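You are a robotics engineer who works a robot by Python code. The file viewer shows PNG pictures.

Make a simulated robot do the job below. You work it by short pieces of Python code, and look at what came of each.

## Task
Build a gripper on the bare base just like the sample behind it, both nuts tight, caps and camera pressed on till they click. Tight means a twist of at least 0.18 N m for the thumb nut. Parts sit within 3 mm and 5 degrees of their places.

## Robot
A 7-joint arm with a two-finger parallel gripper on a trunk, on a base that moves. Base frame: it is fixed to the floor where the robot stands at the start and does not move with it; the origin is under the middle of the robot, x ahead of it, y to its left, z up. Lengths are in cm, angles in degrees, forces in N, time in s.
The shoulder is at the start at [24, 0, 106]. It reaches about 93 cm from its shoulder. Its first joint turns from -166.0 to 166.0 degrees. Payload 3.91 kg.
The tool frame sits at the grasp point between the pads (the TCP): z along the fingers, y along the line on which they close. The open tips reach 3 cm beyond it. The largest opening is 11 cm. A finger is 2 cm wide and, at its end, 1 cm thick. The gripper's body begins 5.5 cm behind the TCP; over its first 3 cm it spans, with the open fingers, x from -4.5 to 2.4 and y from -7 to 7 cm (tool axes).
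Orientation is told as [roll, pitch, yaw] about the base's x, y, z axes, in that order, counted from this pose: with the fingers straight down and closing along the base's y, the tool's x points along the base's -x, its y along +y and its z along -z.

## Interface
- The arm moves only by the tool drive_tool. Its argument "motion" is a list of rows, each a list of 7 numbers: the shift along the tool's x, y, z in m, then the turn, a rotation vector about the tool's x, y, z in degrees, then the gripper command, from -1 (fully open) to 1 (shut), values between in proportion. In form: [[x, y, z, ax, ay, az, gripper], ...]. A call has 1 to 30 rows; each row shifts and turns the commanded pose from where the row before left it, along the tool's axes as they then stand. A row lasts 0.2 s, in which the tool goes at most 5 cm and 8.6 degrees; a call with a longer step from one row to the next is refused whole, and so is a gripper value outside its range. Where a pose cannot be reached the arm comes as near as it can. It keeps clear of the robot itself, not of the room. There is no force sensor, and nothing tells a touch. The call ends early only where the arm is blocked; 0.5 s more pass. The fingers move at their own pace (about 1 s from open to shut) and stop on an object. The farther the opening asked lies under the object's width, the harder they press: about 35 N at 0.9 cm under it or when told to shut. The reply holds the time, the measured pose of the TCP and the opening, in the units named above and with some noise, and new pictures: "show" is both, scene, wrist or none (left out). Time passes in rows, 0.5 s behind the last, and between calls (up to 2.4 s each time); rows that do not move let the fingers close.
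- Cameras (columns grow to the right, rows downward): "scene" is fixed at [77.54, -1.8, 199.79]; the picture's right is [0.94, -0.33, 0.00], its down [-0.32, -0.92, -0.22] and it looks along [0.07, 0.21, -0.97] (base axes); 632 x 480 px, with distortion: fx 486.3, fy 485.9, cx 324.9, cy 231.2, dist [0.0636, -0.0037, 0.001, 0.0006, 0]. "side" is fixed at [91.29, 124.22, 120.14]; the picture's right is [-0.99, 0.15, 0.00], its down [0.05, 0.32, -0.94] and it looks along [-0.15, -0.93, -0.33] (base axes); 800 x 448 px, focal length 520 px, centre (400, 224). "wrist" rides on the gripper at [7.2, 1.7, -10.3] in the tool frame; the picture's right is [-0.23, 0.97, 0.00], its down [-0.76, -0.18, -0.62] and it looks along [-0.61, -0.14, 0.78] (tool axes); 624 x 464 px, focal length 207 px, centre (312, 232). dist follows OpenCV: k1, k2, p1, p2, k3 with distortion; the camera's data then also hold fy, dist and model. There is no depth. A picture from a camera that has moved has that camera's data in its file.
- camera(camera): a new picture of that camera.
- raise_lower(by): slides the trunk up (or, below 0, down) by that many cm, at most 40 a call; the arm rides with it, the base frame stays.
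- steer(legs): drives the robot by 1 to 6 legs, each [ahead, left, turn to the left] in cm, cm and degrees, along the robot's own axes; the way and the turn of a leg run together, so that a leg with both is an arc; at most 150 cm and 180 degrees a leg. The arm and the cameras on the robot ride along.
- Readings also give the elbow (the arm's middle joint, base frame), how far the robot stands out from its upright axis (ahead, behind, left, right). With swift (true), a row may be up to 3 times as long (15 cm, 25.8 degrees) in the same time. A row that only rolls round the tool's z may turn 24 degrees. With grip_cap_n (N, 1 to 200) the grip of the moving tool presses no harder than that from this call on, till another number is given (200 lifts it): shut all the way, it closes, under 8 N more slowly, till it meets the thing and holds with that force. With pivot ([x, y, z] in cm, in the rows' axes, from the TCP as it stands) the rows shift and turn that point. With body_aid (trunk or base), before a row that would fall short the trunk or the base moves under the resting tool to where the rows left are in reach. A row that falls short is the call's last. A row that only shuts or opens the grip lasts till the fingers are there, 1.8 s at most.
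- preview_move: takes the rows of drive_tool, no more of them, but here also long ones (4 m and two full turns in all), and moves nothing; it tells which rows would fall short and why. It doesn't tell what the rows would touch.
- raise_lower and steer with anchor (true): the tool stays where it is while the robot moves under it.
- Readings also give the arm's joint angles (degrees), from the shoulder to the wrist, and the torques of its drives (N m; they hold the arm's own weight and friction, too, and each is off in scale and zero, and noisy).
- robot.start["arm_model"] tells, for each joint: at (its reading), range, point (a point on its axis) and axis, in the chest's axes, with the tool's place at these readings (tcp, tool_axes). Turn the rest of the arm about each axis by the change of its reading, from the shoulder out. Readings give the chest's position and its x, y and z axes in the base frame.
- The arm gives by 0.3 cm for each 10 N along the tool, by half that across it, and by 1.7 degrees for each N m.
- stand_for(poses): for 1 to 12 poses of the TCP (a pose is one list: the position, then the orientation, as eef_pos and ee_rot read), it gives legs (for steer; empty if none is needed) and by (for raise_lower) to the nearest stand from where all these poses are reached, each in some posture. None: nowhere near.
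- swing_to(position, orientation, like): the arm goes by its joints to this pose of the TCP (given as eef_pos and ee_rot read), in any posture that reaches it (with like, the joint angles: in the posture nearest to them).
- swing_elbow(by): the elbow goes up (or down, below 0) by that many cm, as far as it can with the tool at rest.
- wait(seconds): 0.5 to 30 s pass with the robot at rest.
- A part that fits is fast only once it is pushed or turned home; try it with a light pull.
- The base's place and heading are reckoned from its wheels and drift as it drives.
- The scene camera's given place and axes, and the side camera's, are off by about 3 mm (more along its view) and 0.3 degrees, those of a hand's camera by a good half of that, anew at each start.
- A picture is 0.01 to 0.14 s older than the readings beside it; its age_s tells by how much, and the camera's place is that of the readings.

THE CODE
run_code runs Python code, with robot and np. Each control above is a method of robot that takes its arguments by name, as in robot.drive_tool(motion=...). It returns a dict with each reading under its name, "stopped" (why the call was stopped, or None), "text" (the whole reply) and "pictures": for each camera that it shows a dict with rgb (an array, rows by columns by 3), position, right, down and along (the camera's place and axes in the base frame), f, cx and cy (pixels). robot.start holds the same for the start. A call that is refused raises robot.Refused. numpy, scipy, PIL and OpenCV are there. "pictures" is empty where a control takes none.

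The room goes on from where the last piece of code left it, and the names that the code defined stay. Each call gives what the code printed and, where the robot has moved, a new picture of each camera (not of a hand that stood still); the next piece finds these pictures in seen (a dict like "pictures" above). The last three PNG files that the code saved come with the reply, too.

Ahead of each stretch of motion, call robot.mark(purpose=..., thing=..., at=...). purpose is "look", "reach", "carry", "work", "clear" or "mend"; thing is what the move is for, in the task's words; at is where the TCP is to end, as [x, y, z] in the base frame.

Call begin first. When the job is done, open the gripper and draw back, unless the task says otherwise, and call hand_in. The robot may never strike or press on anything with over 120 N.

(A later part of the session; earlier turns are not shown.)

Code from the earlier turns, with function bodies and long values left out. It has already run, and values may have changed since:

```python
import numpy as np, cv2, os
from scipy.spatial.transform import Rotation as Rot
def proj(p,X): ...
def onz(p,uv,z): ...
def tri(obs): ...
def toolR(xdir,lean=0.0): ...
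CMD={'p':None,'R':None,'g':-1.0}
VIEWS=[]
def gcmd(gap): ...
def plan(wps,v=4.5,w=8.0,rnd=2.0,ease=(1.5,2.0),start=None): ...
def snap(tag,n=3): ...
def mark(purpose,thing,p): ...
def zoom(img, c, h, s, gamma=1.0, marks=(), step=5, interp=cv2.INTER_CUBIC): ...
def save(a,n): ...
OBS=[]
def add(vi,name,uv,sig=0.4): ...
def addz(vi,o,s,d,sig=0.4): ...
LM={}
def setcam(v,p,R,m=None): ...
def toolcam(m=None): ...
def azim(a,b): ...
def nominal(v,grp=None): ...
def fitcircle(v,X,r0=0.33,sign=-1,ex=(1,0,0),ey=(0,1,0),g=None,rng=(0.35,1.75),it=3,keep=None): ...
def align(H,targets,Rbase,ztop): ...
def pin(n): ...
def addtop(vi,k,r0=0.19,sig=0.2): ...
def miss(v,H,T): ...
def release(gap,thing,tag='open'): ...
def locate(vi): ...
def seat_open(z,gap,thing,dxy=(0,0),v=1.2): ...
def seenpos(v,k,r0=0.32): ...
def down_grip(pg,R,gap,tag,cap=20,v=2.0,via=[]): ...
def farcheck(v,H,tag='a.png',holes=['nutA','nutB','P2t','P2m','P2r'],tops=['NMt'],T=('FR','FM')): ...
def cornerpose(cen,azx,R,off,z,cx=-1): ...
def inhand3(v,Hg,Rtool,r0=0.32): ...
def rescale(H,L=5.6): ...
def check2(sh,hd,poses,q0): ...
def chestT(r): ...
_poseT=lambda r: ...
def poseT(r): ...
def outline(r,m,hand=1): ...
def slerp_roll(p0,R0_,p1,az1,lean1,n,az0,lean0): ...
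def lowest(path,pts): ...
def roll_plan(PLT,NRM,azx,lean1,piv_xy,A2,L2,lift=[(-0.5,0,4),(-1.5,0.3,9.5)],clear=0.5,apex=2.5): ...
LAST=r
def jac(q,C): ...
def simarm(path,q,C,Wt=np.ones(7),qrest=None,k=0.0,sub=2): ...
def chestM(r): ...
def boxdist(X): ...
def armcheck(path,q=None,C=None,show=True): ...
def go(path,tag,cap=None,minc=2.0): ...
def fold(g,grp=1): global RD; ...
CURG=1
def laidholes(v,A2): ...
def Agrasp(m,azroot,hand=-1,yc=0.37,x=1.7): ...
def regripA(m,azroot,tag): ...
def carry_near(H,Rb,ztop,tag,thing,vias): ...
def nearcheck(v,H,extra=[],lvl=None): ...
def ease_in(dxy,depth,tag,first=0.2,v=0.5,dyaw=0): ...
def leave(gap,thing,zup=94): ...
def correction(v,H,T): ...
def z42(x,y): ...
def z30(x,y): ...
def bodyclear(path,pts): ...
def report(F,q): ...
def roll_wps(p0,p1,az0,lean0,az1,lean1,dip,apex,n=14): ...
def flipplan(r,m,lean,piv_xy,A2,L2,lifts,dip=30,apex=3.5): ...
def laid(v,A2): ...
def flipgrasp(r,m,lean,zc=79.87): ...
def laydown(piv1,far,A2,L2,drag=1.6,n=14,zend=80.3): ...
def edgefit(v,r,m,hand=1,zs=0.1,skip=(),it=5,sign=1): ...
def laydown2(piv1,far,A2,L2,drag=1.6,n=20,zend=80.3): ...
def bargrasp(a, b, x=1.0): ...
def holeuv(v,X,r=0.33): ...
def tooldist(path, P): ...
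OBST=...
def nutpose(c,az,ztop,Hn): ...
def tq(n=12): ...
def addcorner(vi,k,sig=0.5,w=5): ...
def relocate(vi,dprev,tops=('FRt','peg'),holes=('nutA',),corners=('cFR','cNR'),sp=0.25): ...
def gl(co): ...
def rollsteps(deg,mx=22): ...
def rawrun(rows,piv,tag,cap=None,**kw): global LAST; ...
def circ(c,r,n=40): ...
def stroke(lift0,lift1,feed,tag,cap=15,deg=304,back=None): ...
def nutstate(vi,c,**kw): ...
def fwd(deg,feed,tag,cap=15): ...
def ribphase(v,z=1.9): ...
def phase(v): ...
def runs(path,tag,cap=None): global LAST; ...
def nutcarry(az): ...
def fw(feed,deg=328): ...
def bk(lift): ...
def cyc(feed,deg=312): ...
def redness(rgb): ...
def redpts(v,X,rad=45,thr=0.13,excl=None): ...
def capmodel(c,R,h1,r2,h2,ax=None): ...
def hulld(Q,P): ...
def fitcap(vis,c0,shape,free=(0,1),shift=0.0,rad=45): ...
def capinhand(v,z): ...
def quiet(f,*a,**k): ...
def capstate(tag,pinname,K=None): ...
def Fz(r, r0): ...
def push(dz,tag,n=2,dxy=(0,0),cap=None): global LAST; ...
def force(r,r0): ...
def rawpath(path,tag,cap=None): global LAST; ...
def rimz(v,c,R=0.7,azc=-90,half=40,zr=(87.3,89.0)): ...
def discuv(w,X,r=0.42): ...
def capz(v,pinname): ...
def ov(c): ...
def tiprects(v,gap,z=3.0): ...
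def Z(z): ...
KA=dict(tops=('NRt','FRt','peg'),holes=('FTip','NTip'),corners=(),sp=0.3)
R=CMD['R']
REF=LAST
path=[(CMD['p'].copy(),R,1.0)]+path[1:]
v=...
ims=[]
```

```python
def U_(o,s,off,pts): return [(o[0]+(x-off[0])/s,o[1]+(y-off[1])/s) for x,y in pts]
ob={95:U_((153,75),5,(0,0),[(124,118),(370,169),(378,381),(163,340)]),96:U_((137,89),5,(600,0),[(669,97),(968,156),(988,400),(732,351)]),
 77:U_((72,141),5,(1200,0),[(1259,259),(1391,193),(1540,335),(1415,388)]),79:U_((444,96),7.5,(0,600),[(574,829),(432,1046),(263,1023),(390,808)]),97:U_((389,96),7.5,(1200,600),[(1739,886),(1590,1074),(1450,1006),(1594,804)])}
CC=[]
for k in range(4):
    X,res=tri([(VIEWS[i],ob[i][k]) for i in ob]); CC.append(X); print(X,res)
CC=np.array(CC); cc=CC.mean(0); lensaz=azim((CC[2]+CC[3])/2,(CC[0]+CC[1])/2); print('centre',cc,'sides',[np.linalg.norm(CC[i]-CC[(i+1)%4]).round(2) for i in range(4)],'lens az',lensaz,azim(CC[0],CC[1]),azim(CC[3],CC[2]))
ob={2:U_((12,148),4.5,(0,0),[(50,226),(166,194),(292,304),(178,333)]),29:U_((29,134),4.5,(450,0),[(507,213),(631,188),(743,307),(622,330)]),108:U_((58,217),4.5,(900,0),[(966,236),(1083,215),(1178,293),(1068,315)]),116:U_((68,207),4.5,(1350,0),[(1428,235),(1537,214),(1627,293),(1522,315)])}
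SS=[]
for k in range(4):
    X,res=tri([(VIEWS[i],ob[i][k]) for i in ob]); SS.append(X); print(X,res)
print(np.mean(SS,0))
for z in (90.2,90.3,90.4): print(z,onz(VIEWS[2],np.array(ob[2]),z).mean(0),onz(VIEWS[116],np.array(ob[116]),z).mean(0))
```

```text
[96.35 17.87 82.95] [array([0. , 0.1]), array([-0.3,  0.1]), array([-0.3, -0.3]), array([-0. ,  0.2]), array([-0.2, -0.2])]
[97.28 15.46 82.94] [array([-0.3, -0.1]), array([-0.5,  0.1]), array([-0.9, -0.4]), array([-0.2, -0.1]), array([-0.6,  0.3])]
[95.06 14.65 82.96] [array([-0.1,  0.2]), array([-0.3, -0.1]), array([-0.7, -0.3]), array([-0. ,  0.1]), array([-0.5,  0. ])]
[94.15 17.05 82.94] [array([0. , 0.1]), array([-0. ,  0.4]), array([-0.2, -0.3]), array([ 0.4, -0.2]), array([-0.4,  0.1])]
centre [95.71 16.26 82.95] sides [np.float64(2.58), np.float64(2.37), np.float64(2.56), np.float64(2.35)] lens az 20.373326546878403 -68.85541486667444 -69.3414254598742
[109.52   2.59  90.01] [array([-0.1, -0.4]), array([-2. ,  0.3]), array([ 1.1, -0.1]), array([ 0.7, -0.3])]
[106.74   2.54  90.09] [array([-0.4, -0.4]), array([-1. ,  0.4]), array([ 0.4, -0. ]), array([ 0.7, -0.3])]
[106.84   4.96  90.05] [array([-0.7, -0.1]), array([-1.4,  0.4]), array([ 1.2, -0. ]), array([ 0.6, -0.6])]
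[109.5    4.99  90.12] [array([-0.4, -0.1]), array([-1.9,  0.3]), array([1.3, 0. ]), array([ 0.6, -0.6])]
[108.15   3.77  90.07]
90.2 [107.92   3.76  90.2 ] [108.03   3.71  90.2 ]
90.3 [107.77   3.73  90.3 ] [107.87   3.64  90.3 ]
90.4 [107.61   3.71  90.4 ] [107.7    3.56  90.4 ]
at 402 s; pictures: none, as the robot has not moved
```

```python
mark('clear','cap',Z(95))
rawpath([(Z(91.22),R,1.0),(Z(91.22),R,gcmd(2.6))],'capAopen',cap=200)
w=VIEWS[-1]; quiet(relocate,len(VIEWS)-1,np.array([-0.13,-0.28,-0.15,0,0,0]),**KA)
save(np.hstack([zoom(w['rgb'],(312,195),(22,22),14,0.7,step=5,marks=[proj(w,circ(pin('NM')*[1,1,0]+[0,0,z],r)) for z,r in((87.85,0.7),(89.2,0.42))]) for w in (VIEWS[128],VIEWS[130],VIEWS[-1])]),'b.png')
pg=np.array([cc[0]+0.15,cc[1]+0.12,84.05]); Rg=toolR(20.5)
mark('reach','camera',pg)
path=plan([(Z(94.6),R,gcmd(3.0)),(np.array([89,10.5,94.8]),toolR(12),gcmd(4.6)),(pg+[-0.4,-0.4,7],Rg,None),(pg+[0,0,3.0],Rg,None)],rnd=2.5,w=8.5)
OBST3=np.vstack([OBST,circ([81.13,6.69,89.3],1.3,12),circ([104.3,6.2,89.5],1.3,12),circ([87.93,6.64,89.3],1.3,12),circ([87.88,1.04,89.3],0.7,8),circ([81.06,1.1,89.3],0.7,8)])
print(len(path),tooldist(path+[(pg,Rg,gcmd(4.6))],OBST3))
go(path,'camhover',cap=20); v=nominal(snap('camhover'),CURG)
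save(zoom(v['rgb'],(312,185),(70,60),7,0.8,step=10,marks=[proj(v,np.vstack([CC,CC[:1]]))]),'a.png')
```

```text
capAopen t 402.9 pos [80.96  1.17 91.13] err [-0.26 -0.18 -0.09] gap 2.6 tq [0.07, 13.04, -6.79, -1.55, 0.04, 0.02, -0.1] stopped None
view 134 capAopen
8 [0.7 2.4 2.5 2.3 3.7 7.2 5.5 4.7 3.4]
arm: clear upper/fore/wrist [24.96 10.66  4.86] elbow z 118.3..125.6 end 118.3 
     limit margins [ 82.  16.  39.  14.  79.  41. 144.] end q [-63.  97. 108.  89.  82.  72. -24.]
camhover rows 8 t 404.9 pos [95.74 16.24 86.84] err [-0.12 -0.14 -0.21] [-0.06 -0.13  0.3 ] gap 4.59 
   q [-63.0, 97.1, 108.9, 88.9, 82.0, 71.4, -24.6] tq [-0.42, 19.26, -7.97, -1.79, 0.14, -0.16, -0.05] elbow [ 61.05  14.73 118.3 ] chestz 115.02
view 135 camhover
at 405 s; pictures: scene, wrist, side, b.png, a.png
```

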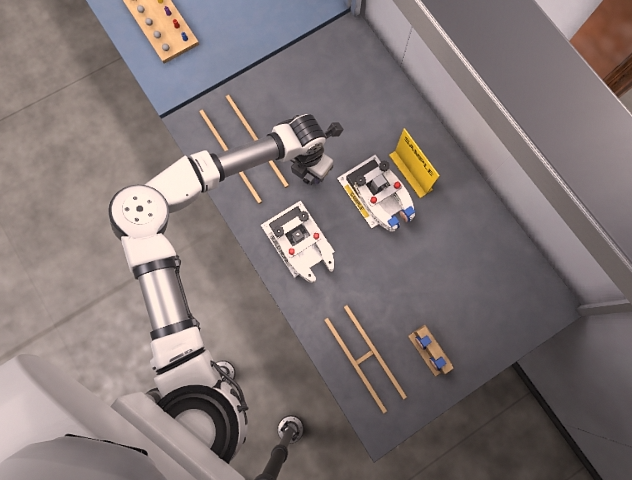

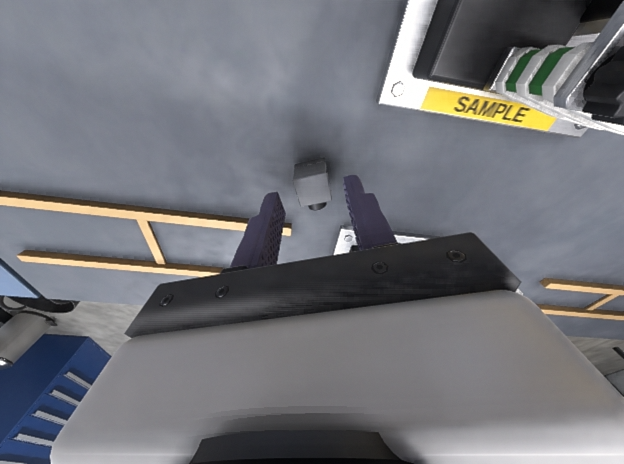

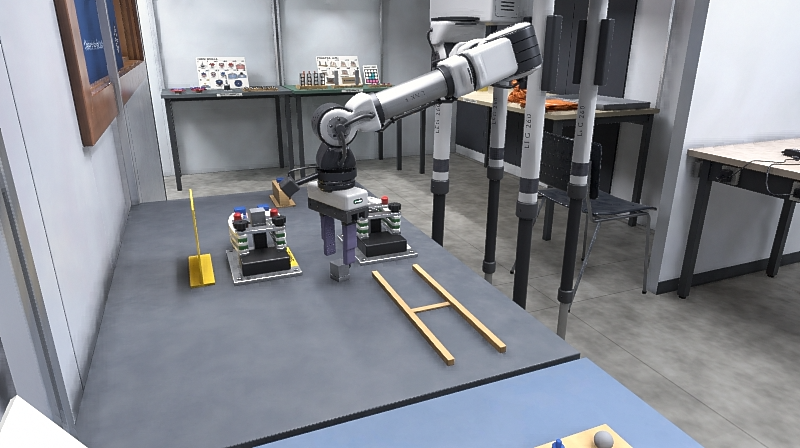

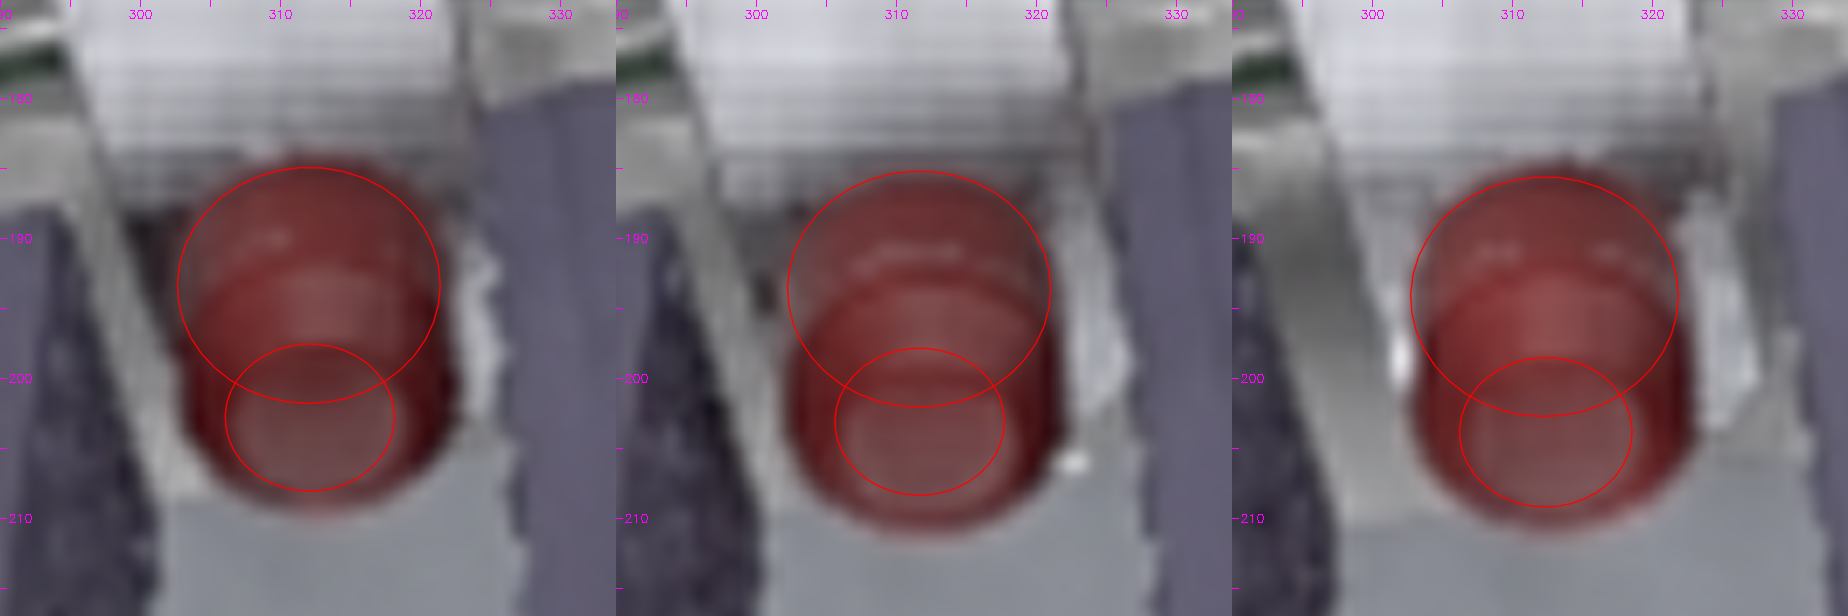

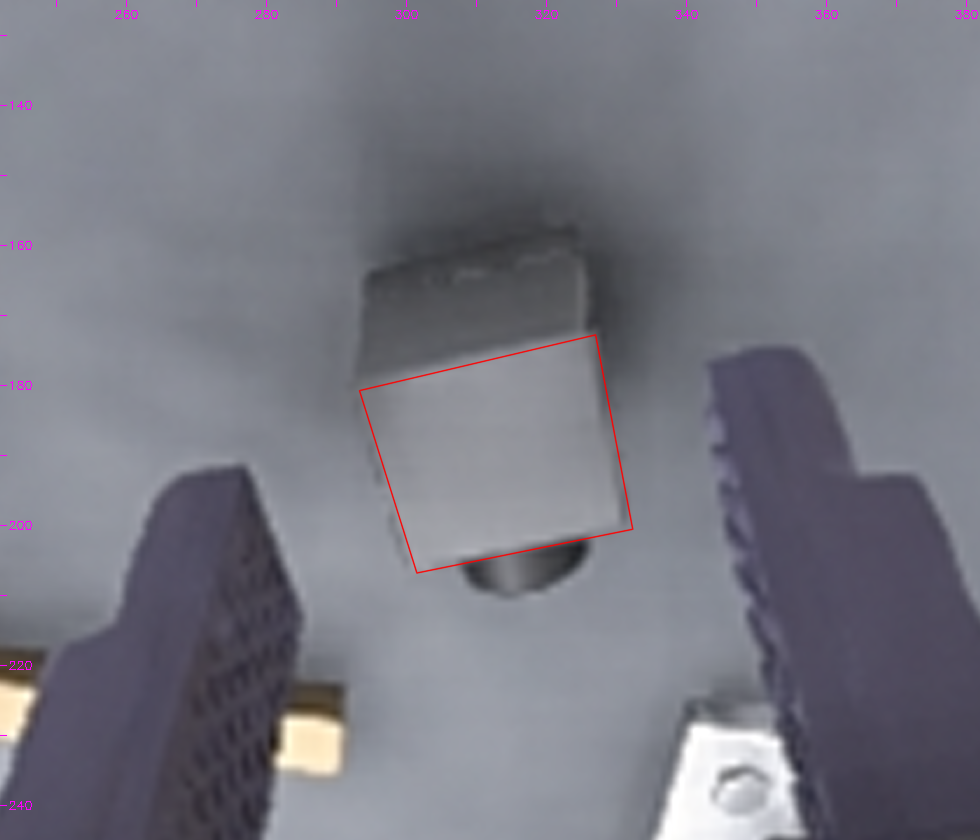

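```python
pg=np.array([cc[0]+0.15,cc[1]+0.14,84.1])
v=down_grip(pg,Rg,3.8,'camgrip',cap=200)
save(zoom(v['rgb'],(312,205),(45,40),12,0.7,step=5),'a.png')
```

```text
camgrip rows 6 t 406.8 pos [95.62 16.22 83.96] err [-0.24 -0.18 -0.14] [-0.19 -0.07  0.3 ] gap 2.47 
   q [-62.5, 94.2, 110.0, 87.8, 84.6, 70.3, -24.7] tq [-0.51, 18.77, -8.48, -1.92, 0.12, 0.01, 0.04] elbow [ 61.34  15.02 116.12] chestz 114.86
view 136 camgrip
at 407 s; pictures: scene, wrist, side, a.png
```

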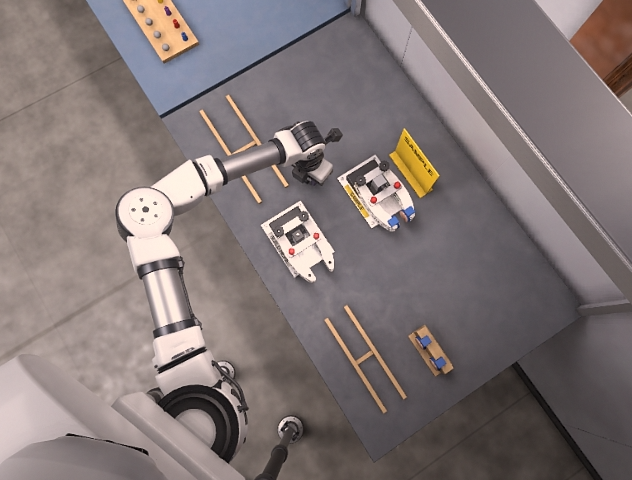

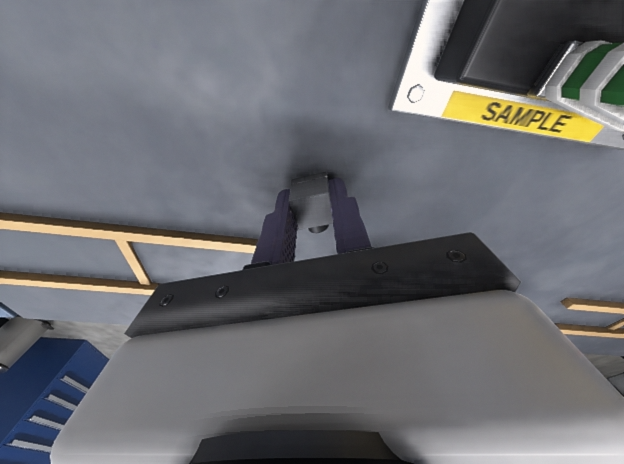

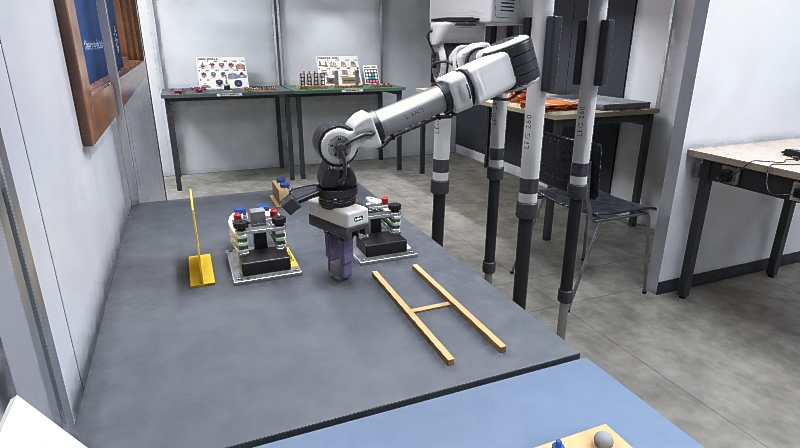

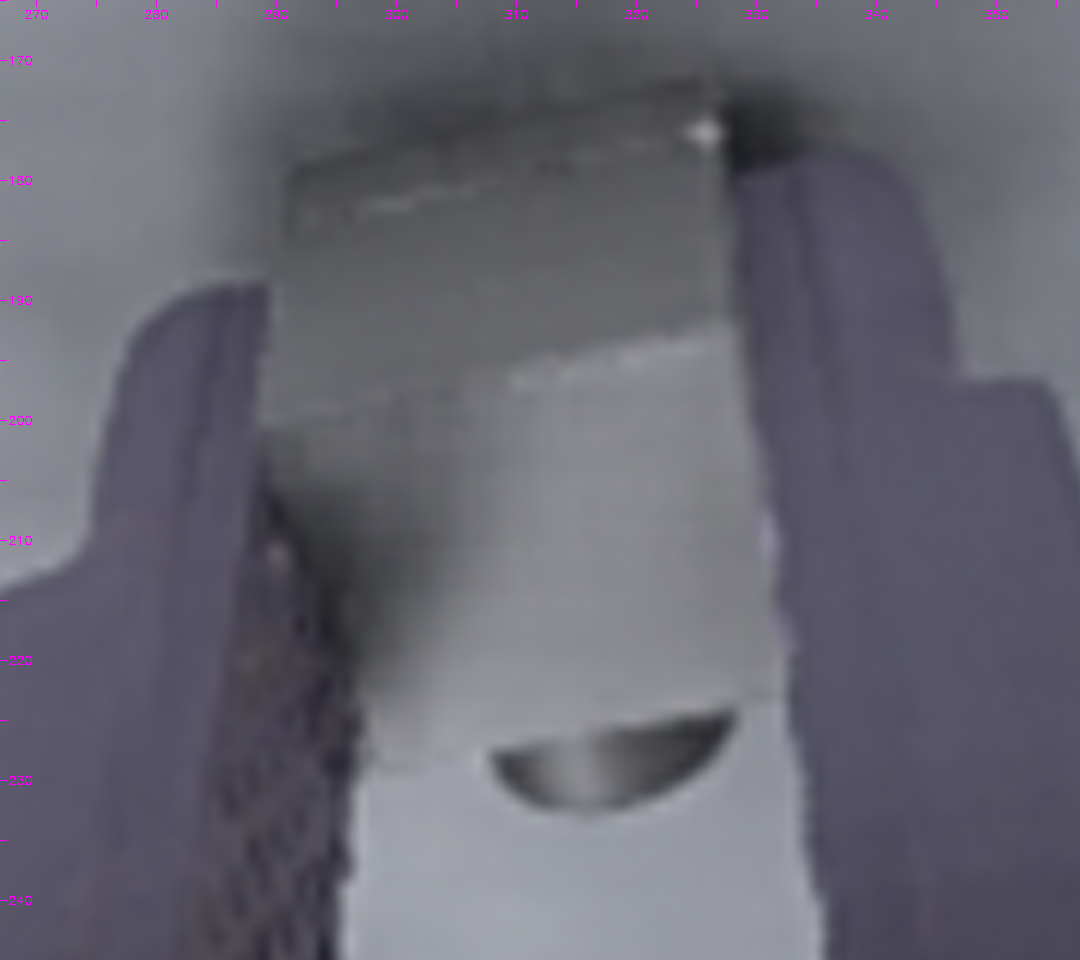

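```python
tc=toolcam()
for z in (0.85,0.97,1.1):
    Q=onz(tc,np.array([(288.7,200.8),(328.2,191.8),(308,227.4),(328,223.9)]),z); print(z,Q[:,:2].ravel(),'depth %.2f width %.2f xc %.2f'%(Q[:2,0].mean()-Q[2:,0].mean(),abs(Q[0,1]-Q[1,1]),Q[:,0].mean()))
Q=onz(tc,np.array([(288.7,200.8),(328.2,191.8),(308,227.4),(328,223.9)]),0.97)
Hm=np.array([[Q[:,0].mean(),0,0.97]]); PEG=np.array([84.53,3.87,0])
p,R=nutpose(PEG+[0.15,0.2,0],89.4,88.0+0.9+3.05+0.15,Hm); print(p)
c=CMD['p'].copy(); mark('carry','camera',p-[0,0,1.7])
path=plan([(c+[0,0,4.5],toolR(22),None),(c+[-2.5,-2.5,10.8],toolR(50),None),(p+[1.5,1.5,1.6],toolR(85),None),(p,R,None)],rnd=2.5,w=8.5,ease=(1.5,2.5))
CB=np.array([[x,y,4.05] for x in(-2,1.3) for y in(-1.3,1.3)])
print(len(path),tooldist(path,OBST3),[round(float(np.linalg.norm((pp+CB@RR.T)[:,None]-OBST3[None],axis=2).min()),1) for pp,RR,g in path])
go(path,'camover'); v=nominal(snap('camover'),CURG)
LM['capF']=np.array([87.9,1.0,89.25]); LM['capN']=np.array([81.07,1.07,89.27])
save(zoom(v['rgb'],(312,170),(130,110),4,1.0,step=10,marks=[proj(v,LM[k]) for k in ('FRt','capF','NRt','capN','peg','cFR','cFF','cNR','cNF')]),'a.png')
```

```text
0.85 [ 1.15 -1.24  1.2   1.27 -1.15 -0.57 -1.17  0.82] depth 2.34 width 2.51 xc 0.01
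0.97 [ 1.09 -1.27  1.14  1.27 -1.24 -0.59 -1.26  0.81] depth 2.36 width 2.54 xc -0.07
1.1 [ 1.02 -1.3   1.07  1.26 -1.33 -0.62 -1.36  0.8 ] depth 2.39 width 2.57 xc -0.15
[84.68  4.14 93.07]
11 [3.8 6.6 8.5 7.6 6.6 4.7 2.9 2.4 2.1 1.5 1.5] [10.6, 8.5, 7.4, 6.6, 5.4, 3.4, 1.6, 1.4, 1.2, 0.5, 1.1]
arm: clear upper/fore/wrist [23.93  9.24  3.62] elbow z 117.1..127.9 end 127.9 
     limit margins [87. 11. 38. 22. 80. 40. 60.] end q [ -77.  113.  105.  125.   79.   66. -112.]
camover rows 11 t 409.5 pos [84.65  3.89 92.85] err [-0.03 -0.25 -0.22] [-0.5  0.1  0.1] gap 2.47 
   q [-78.0, 109.4, 103.1, 125.0, 80.3, 68.5, -112.6] tq [-0.46, 14.87, -7.57, -2.28, 0.13, 0.0, -0.07] elbow [ 52.23  13.87 126.  ] chestz 114.95
view 137 camover
at 410 s; pictures: scene, wrist, side, a.png
```

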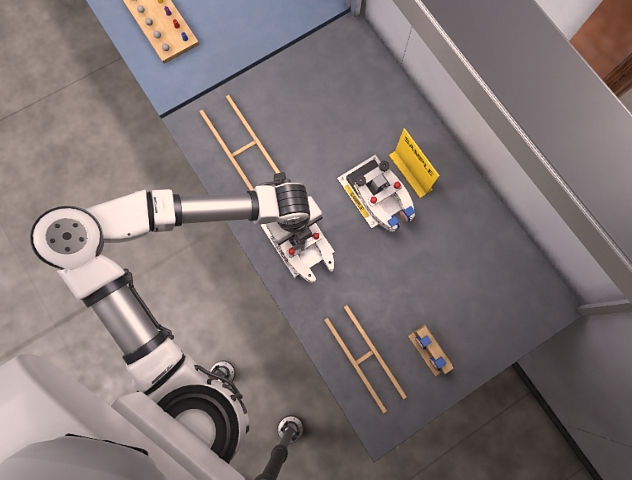

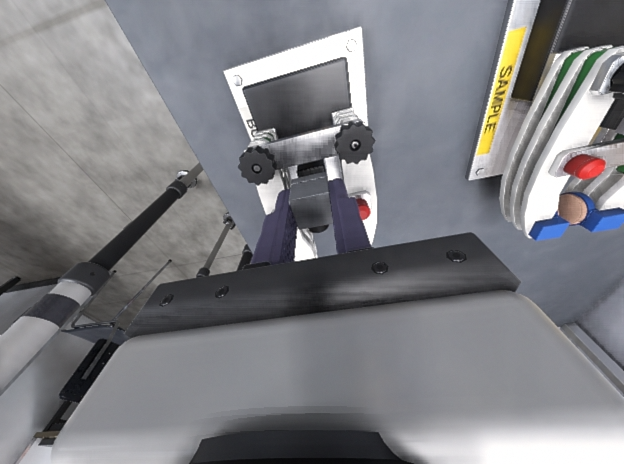

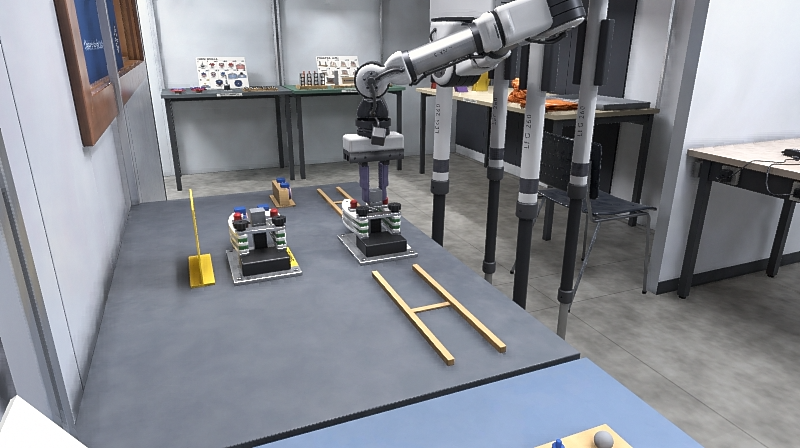

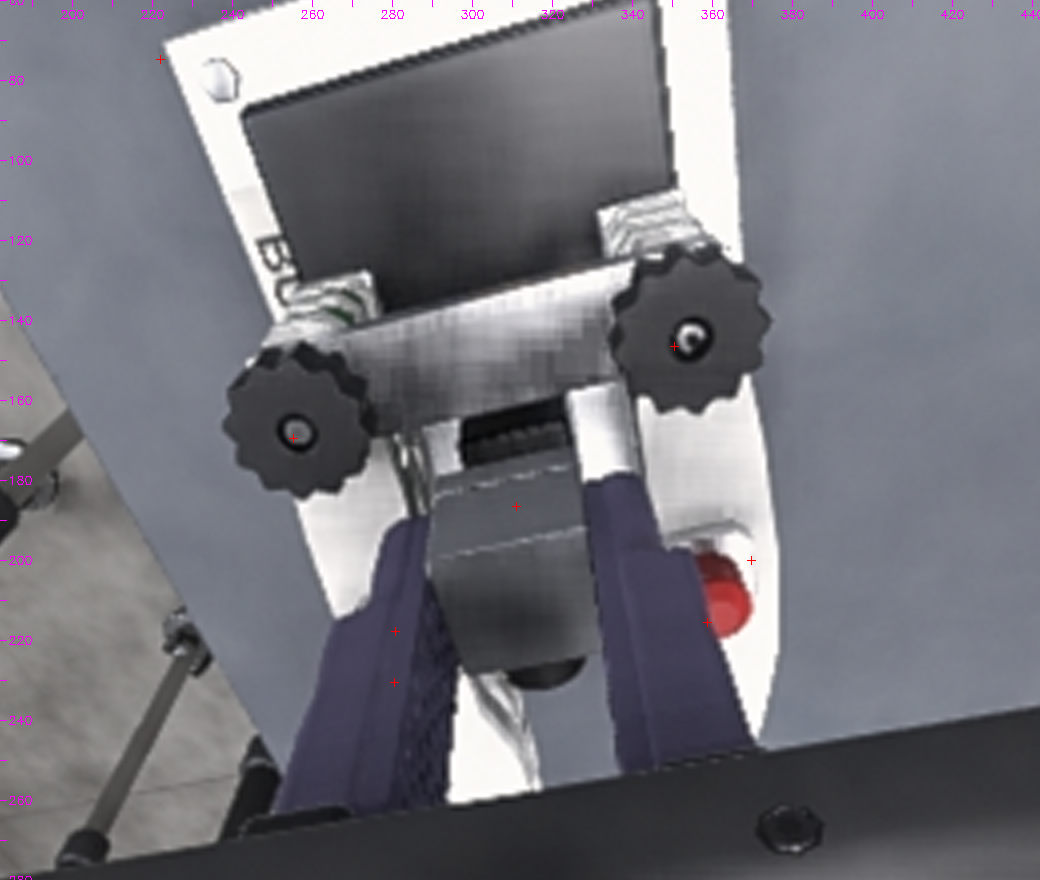

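```python
vi=len(VIEWS)-1; v['sp']=0.3
addz(vi,(182,60),4,dict(NRt=(297,432),FRt=(691,339),cNR=(163,43,0.6))); add(vi,'cFR',(361,26.5),0.7); add(vi,'capF',(361.3,212.3),0.8)
quiet(locate,vi)
def addring(vi,k,sig=0.25):
    v=VIEWS[vi]; X,r_,e_=fitcircle(v,LM[k]+[0,0,0.05],0.35,it=5,rng=(0.8,1.45)); OBS[:]=[o for o in OBS if not(o[0]==vi and o[1]==k)]; add(vi,k,proj(v,X-[0,0,0.05])[0],sig); print(k,X-LM[k],'r %.3f e %.3f'%(r_,e_))
def camloc(vi,d0,sp=0.3):
    v=VIEWS[vi]; v['sp']=sp; nominal(v,CURG); p0_,R0_=v['pose']; v['pose']=(p0_+d0[:3],Rot.from_rotvec(np.radians(d0[3:])).as_matrix()@R0_); setcam(v,*v['pose'])
    for rep in range(3):
        for k in('FRt','NRt'): (quiet(addring,vi,k) if rep<2 else addring(vi,k))
        for k in('cFR','cNR'): quiet(addcorner,vi,k)
        (quiet(locate,vi) if rep<2 else locate(vi))
camloc(vi,v['d'])
e=miss(v,Hm,[PEG]); print('az',azim([0,0],v['pose'][1][:2,0]))
```

```text
FRt [ 0.   -0.02  0.05] r 0.356 e 0.008
NRt [-0.01 -0.    0.05] r 0.350 e 0.007
locate 137 [-0.22 -0.18 -0.28 -0.15  0.08  0.14] res {'capF': [0.6, 2.8], 'FRt': [-0.1, -0.2], 'NRt': [0.1, -0.0], 'cFR': [0.2, 0.5], 'cNR': [-0.5, 0.2]}
holes [[84.46  3.89 91.82]] 
pin-hole [ 0.07 -0.02] yaw err 0.00
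az 89.5440194523343
at 410 s; pictures: none, as the robot has not moved
```

```python
REF=LAST; c=CMD['p'].copy()+[0.06,-0.02,0]; R=CMD['R']; z0=c[2]
path=[(Z(z0-z),R,1.0) for z in(0.15,0.5,0.85,1.15,1.4,1.55)]
v=rawpath(path,'camin',cap=200); print(force(LAST,REF))
camloc(len(VIEWS)-1,np.array([-0.22,-0.18,-0.15,0,0,0]),sp=1.0); print(v['pose'][0],'cube top',v['pose'][0]+v['pose'][1]@Hm[0])
save(np.hstack([zoom(w['rgb'],(312,195),(40,40),9,0.8,step=10) for w in VIEWS[-2:]]),'a.png')
```

```text
camin t 410.9 pos [84.49  3.95 91.45] err [-0.25 -0.17 -0.07] gap 2.47 tq [-0.21, 13.87, -6.02, -2.15, 0.34, 0.05, -0.12] stopped None
view 138 camin
[ 0.65  0.14 -5.31]
FRt [-0.   -0.01  0.05] r 0.359 e 0.014
NRt [-0.    0.    0.05] r 0.349 e 0.008
locate 138 [-0.24 -0.24 -0.22 -0.08  0.08  0.14] res {'FRt': [-0.0, -0.2], 'NRt': [0.0, 0.0], 'cFR': [0.4, 0.4], 'cNR': [-0.6, 0.2]}
[84.5   3.88 91.3 ] cube top [84.5   3.81 90.33]
at 411 s; pictures: scene, wrist, side, a.png
```

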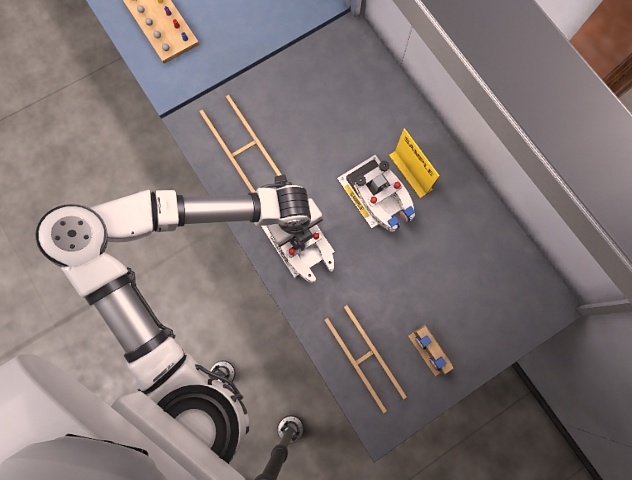

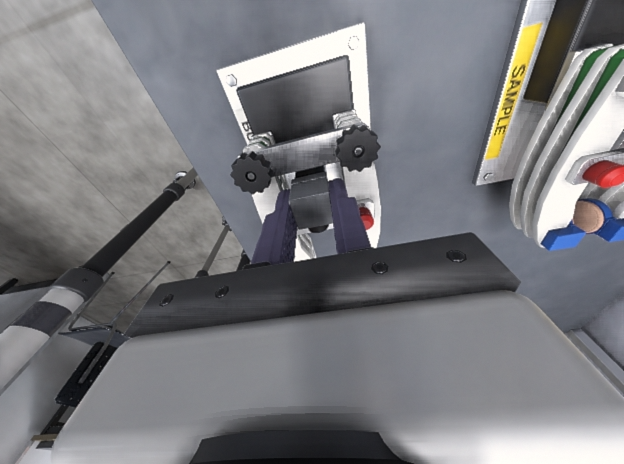

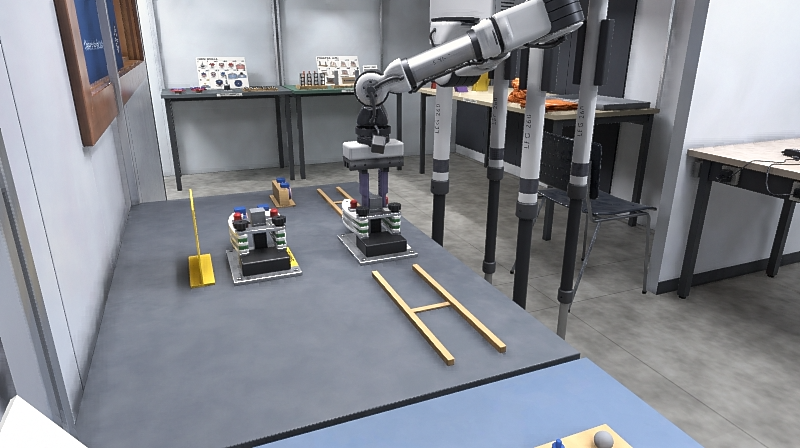

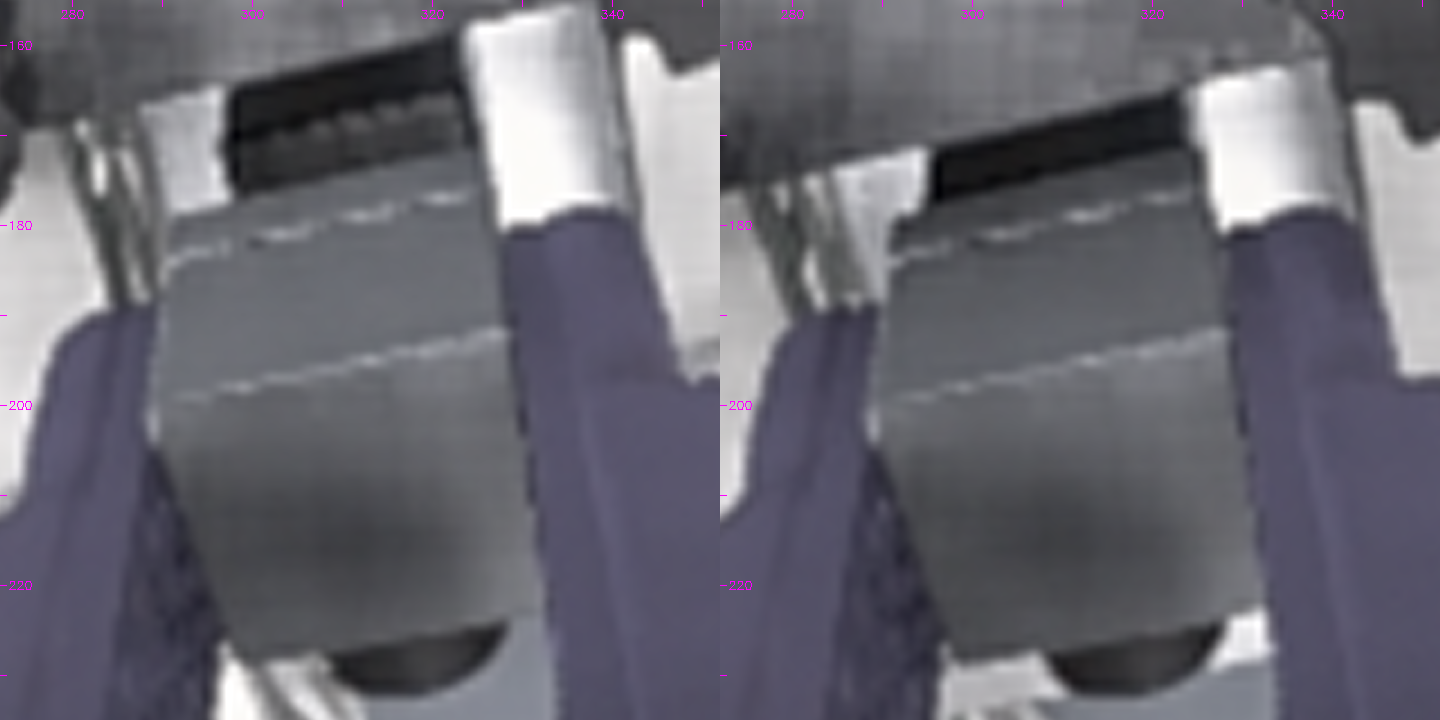

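```python
mark('work','camera',Z(91.15)); z1=CMD['p'][2]
path=[(Z(z1-z),R,1.0) for z in(0.25,0.5,0.75,1.0,1.0)]
v=rawpath(path,'campress',cap=200); print(force(LAST,REF))
camloc(len(VIEWS)-1,np.array([-0.22,-0.24,0.65,0,0,0]),sp=1.0); print(v['pose'][0],'cube top',v['pose'][0]+v['pose'][1]@Hm[0])
save(np.hstack([zoom(w['rgb'],(312,195),(40,40),9,0.8,step=10) for w in VIEWS[-2:]]),'a.png')
```

```text
campress t 412.0 pos [84.65  3.76 91.46] err [-0.09 -0.36  0.94] gap 2.47 tq [-0.38, 10.16, 0.17, -2.27, 0.85, -0.21, -0.1] stopped None
view 139 campress
[  2.72   2.24 -25.9 ]
FRt [ 0.   -0.01  0.05] r 0.354 e 0.013
NRt [-0.    0.01  0.05] r 0.347 e 0.006
locate 139 [-0.23 -0.28  0.66 -0.    0.03  0.11] res {'FRt': [-0.1, -0.1], 'NRt': [0.1, 0.1], 'cFR': [0.5, 0.2], 'cNR': [-0.5, 0.1]}
[84.51  3.84 91.18] cube top [84.51  3.77 90.21]
at 412 s; pictures: scene, wrist, side, a.png
```

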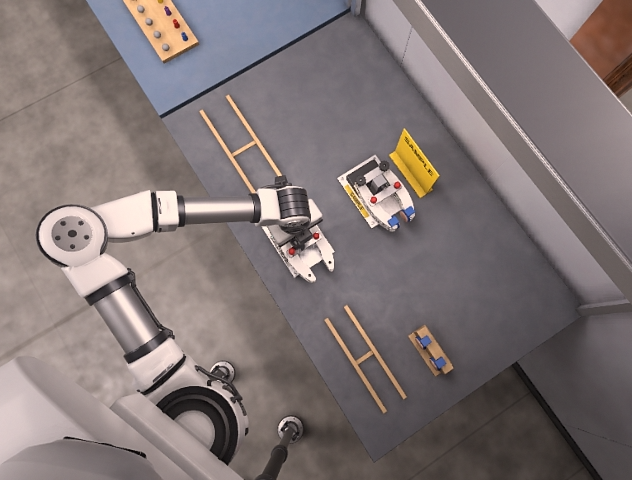

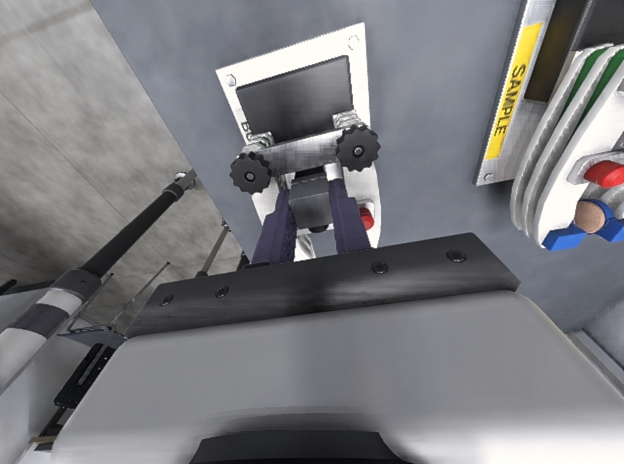

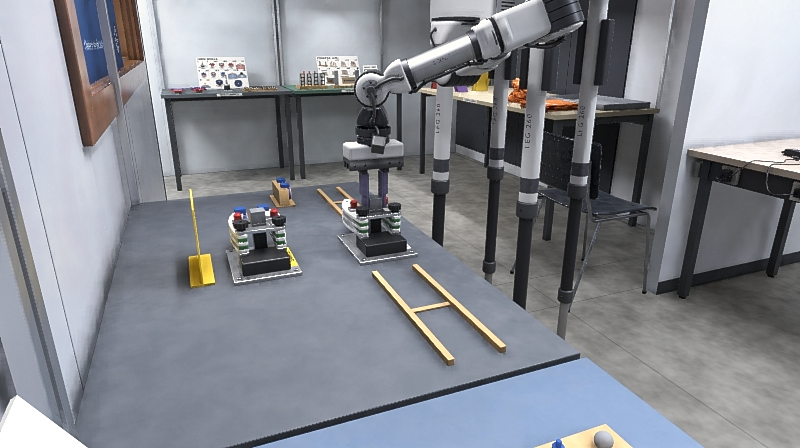

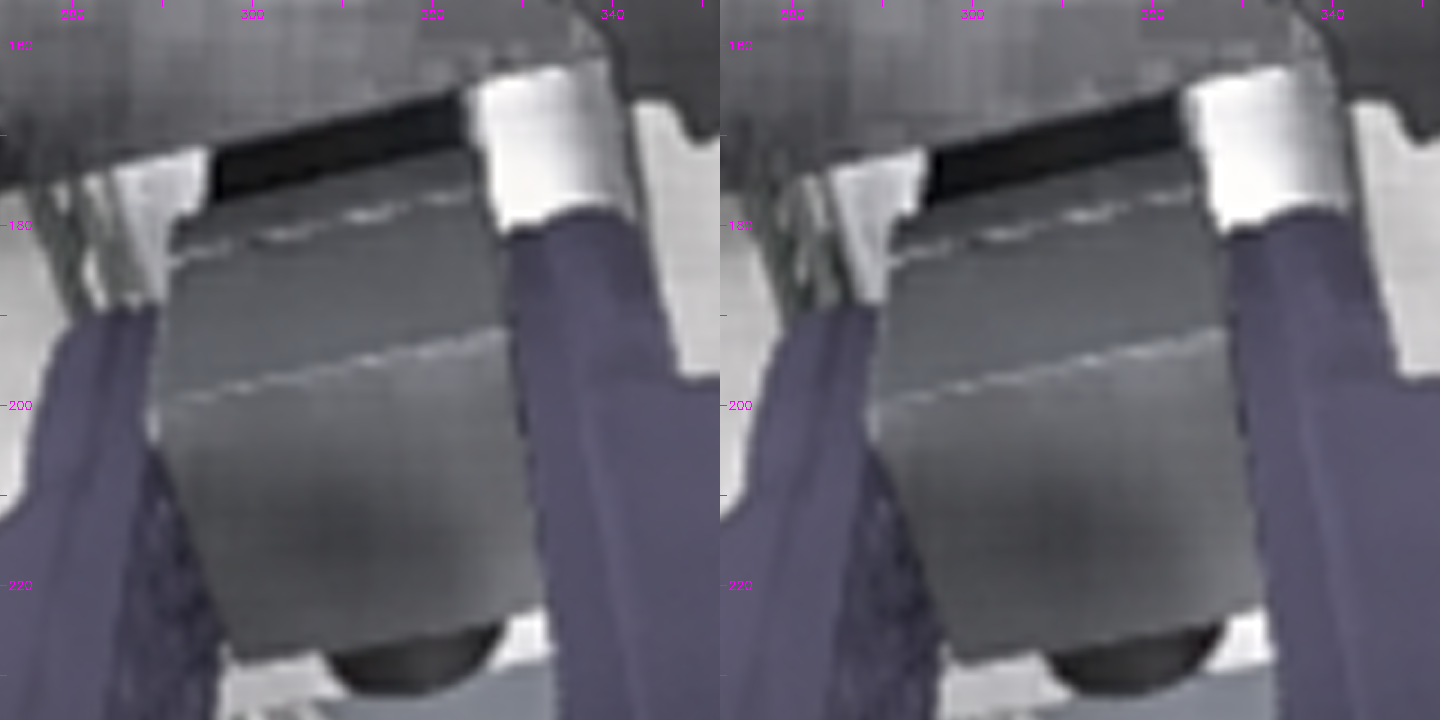

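```python
for tag,zs in (('camneutral',(90.9,91.25,91.42)),('campull',(91.52,91.6))):
    v=rawpath([(Z(z),R,1.0) for z in zs],tag,cap=200); print(force(LAST,REF))
    quiet(camloc,len(VIEWS)-1,np.array([-0.22,-0.26,91.2-zs[-1],0,0,0]),sp=1.0); print(v['pose'][0],v['d'])
save(np.hstack([zoom(w['rgb'],(312,175),(32,32),9,0.8,step=10) for w in VIEWS[-3:]]),'a.png')
```

```text
camneutral t 412.8 pos [84.65  3.76 91.46] err [-0.09 -0.36  0.04] gap 2.47 tq [-1.74, 14.45, -6.48, -3.17, 0.46, 0.47, 0.07] stopped None
view 140 camneutral
[-0.53  2.73 -3.13]
[84.51  3.84 91.19] [-0.23 -0.28 -0.23 -0.04  0.04  0.12]
campull t 413.5 pos [84.65  3.76 91.46] err [-0.09 -0.36 -0.14] gap 2.47 tq [-1.82, 15.6, -7.74, -3.39, 0.33, 0.59, -0.04] stopped None
view 141 campull
[-1.2   2.84  1.73]
[84.51  3.84 91.19] [-0.23 -0.27 -0.41 -0.04  0.04  0.11]
at 414 s; pictures: scene, wrist, side, a.png
```

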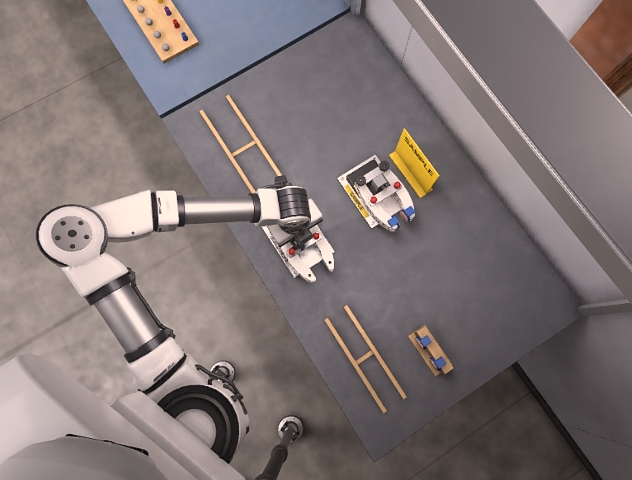

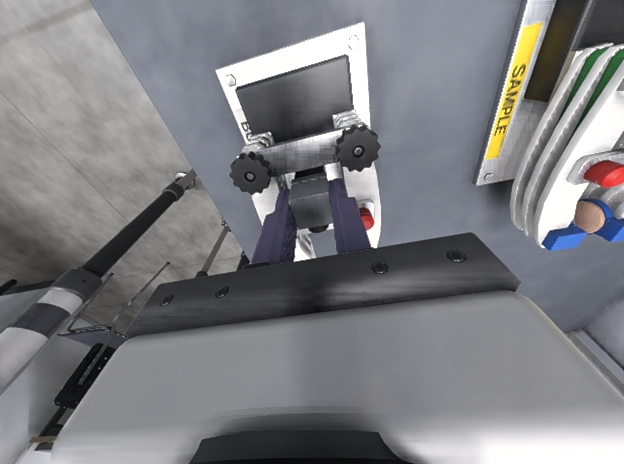

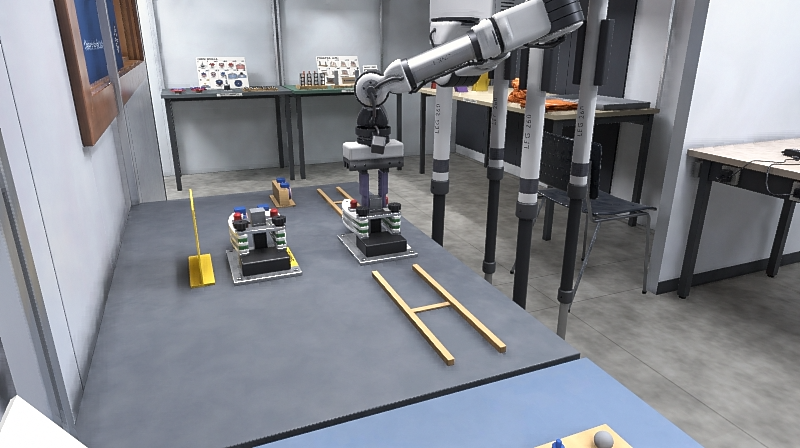

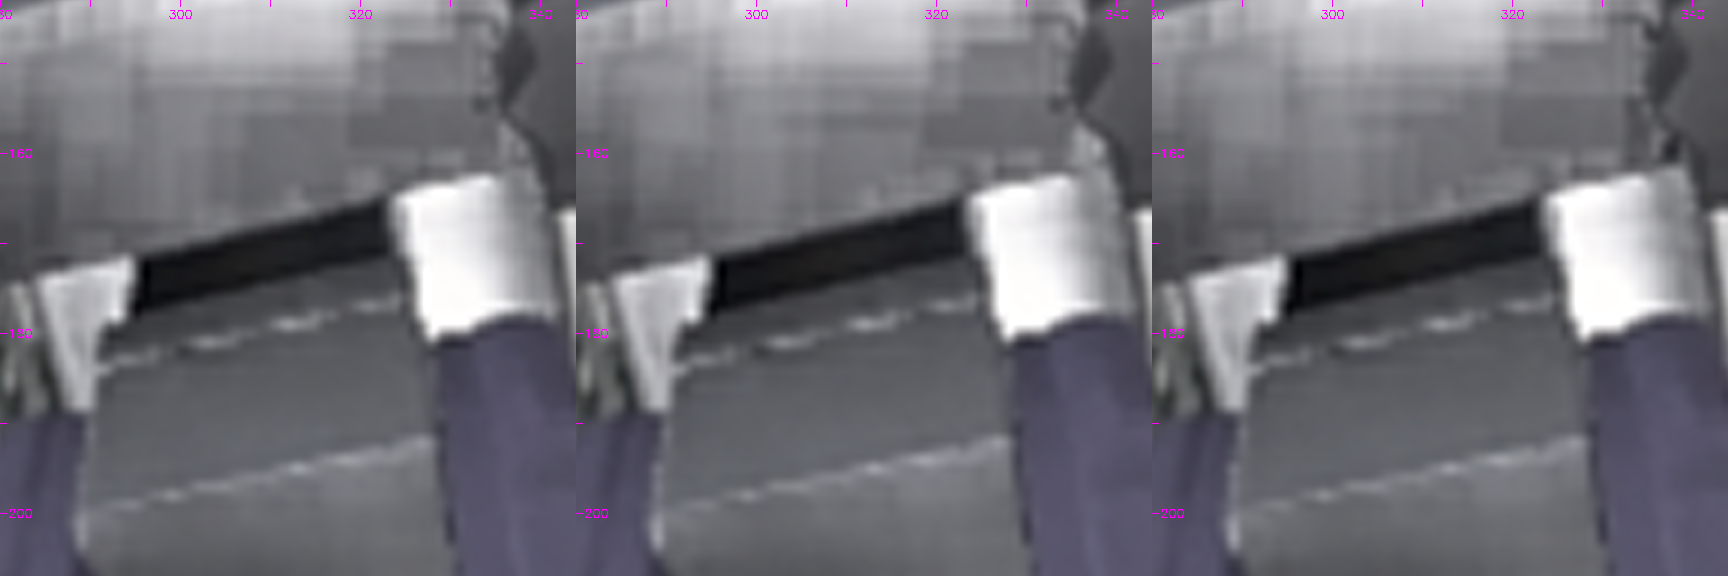

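```python
v=rawpath([(Z(91.72),R,1.0)],'campull2',cap=200); print(force(LAST,REF))
quiet(camloc,len(VIEWS)-1,np.array([-0.22,-0.26,-0.5,0,0,0]),sp=1.0); print(v['pose'][0],v['d'])
ims=[]
for i in (104,103,107,116,137,138):
    w=VIEWS[i]; q=np.round(proj(w,[107.3,-6,86.5])[0]); ims.append(zoom(w['rgb'],q,(60,60),5,0.8,step=10)); print(i,q-60)
save(np.vstack([np.hstack(ims[:3]),np.hstack(ims[3:])]),'a.png')
```

```text
campull2 t 413.9 pos [84.65  3.76 91.46] err [-0.09 -0.36 -0.26] gap 2.47 tq [-1.94, 16.34, -8.38, -3.57, 0.6, 0.43, -0.1] stopped None
view 142 campull2
[-1.17  3.31  4.05]
[84.52  3.84 91.19] [-0.23 -0.28 -0.53 -0.06  0.05  0.11]
104 [114. 236.]
103 [ 54. 203.]
107 [-13.  89.]
116 [-10.  87.]
137 [502. 158.]
138 [517. 167.]
at 414 s; pictures: scene, wrist, side, a.png
```

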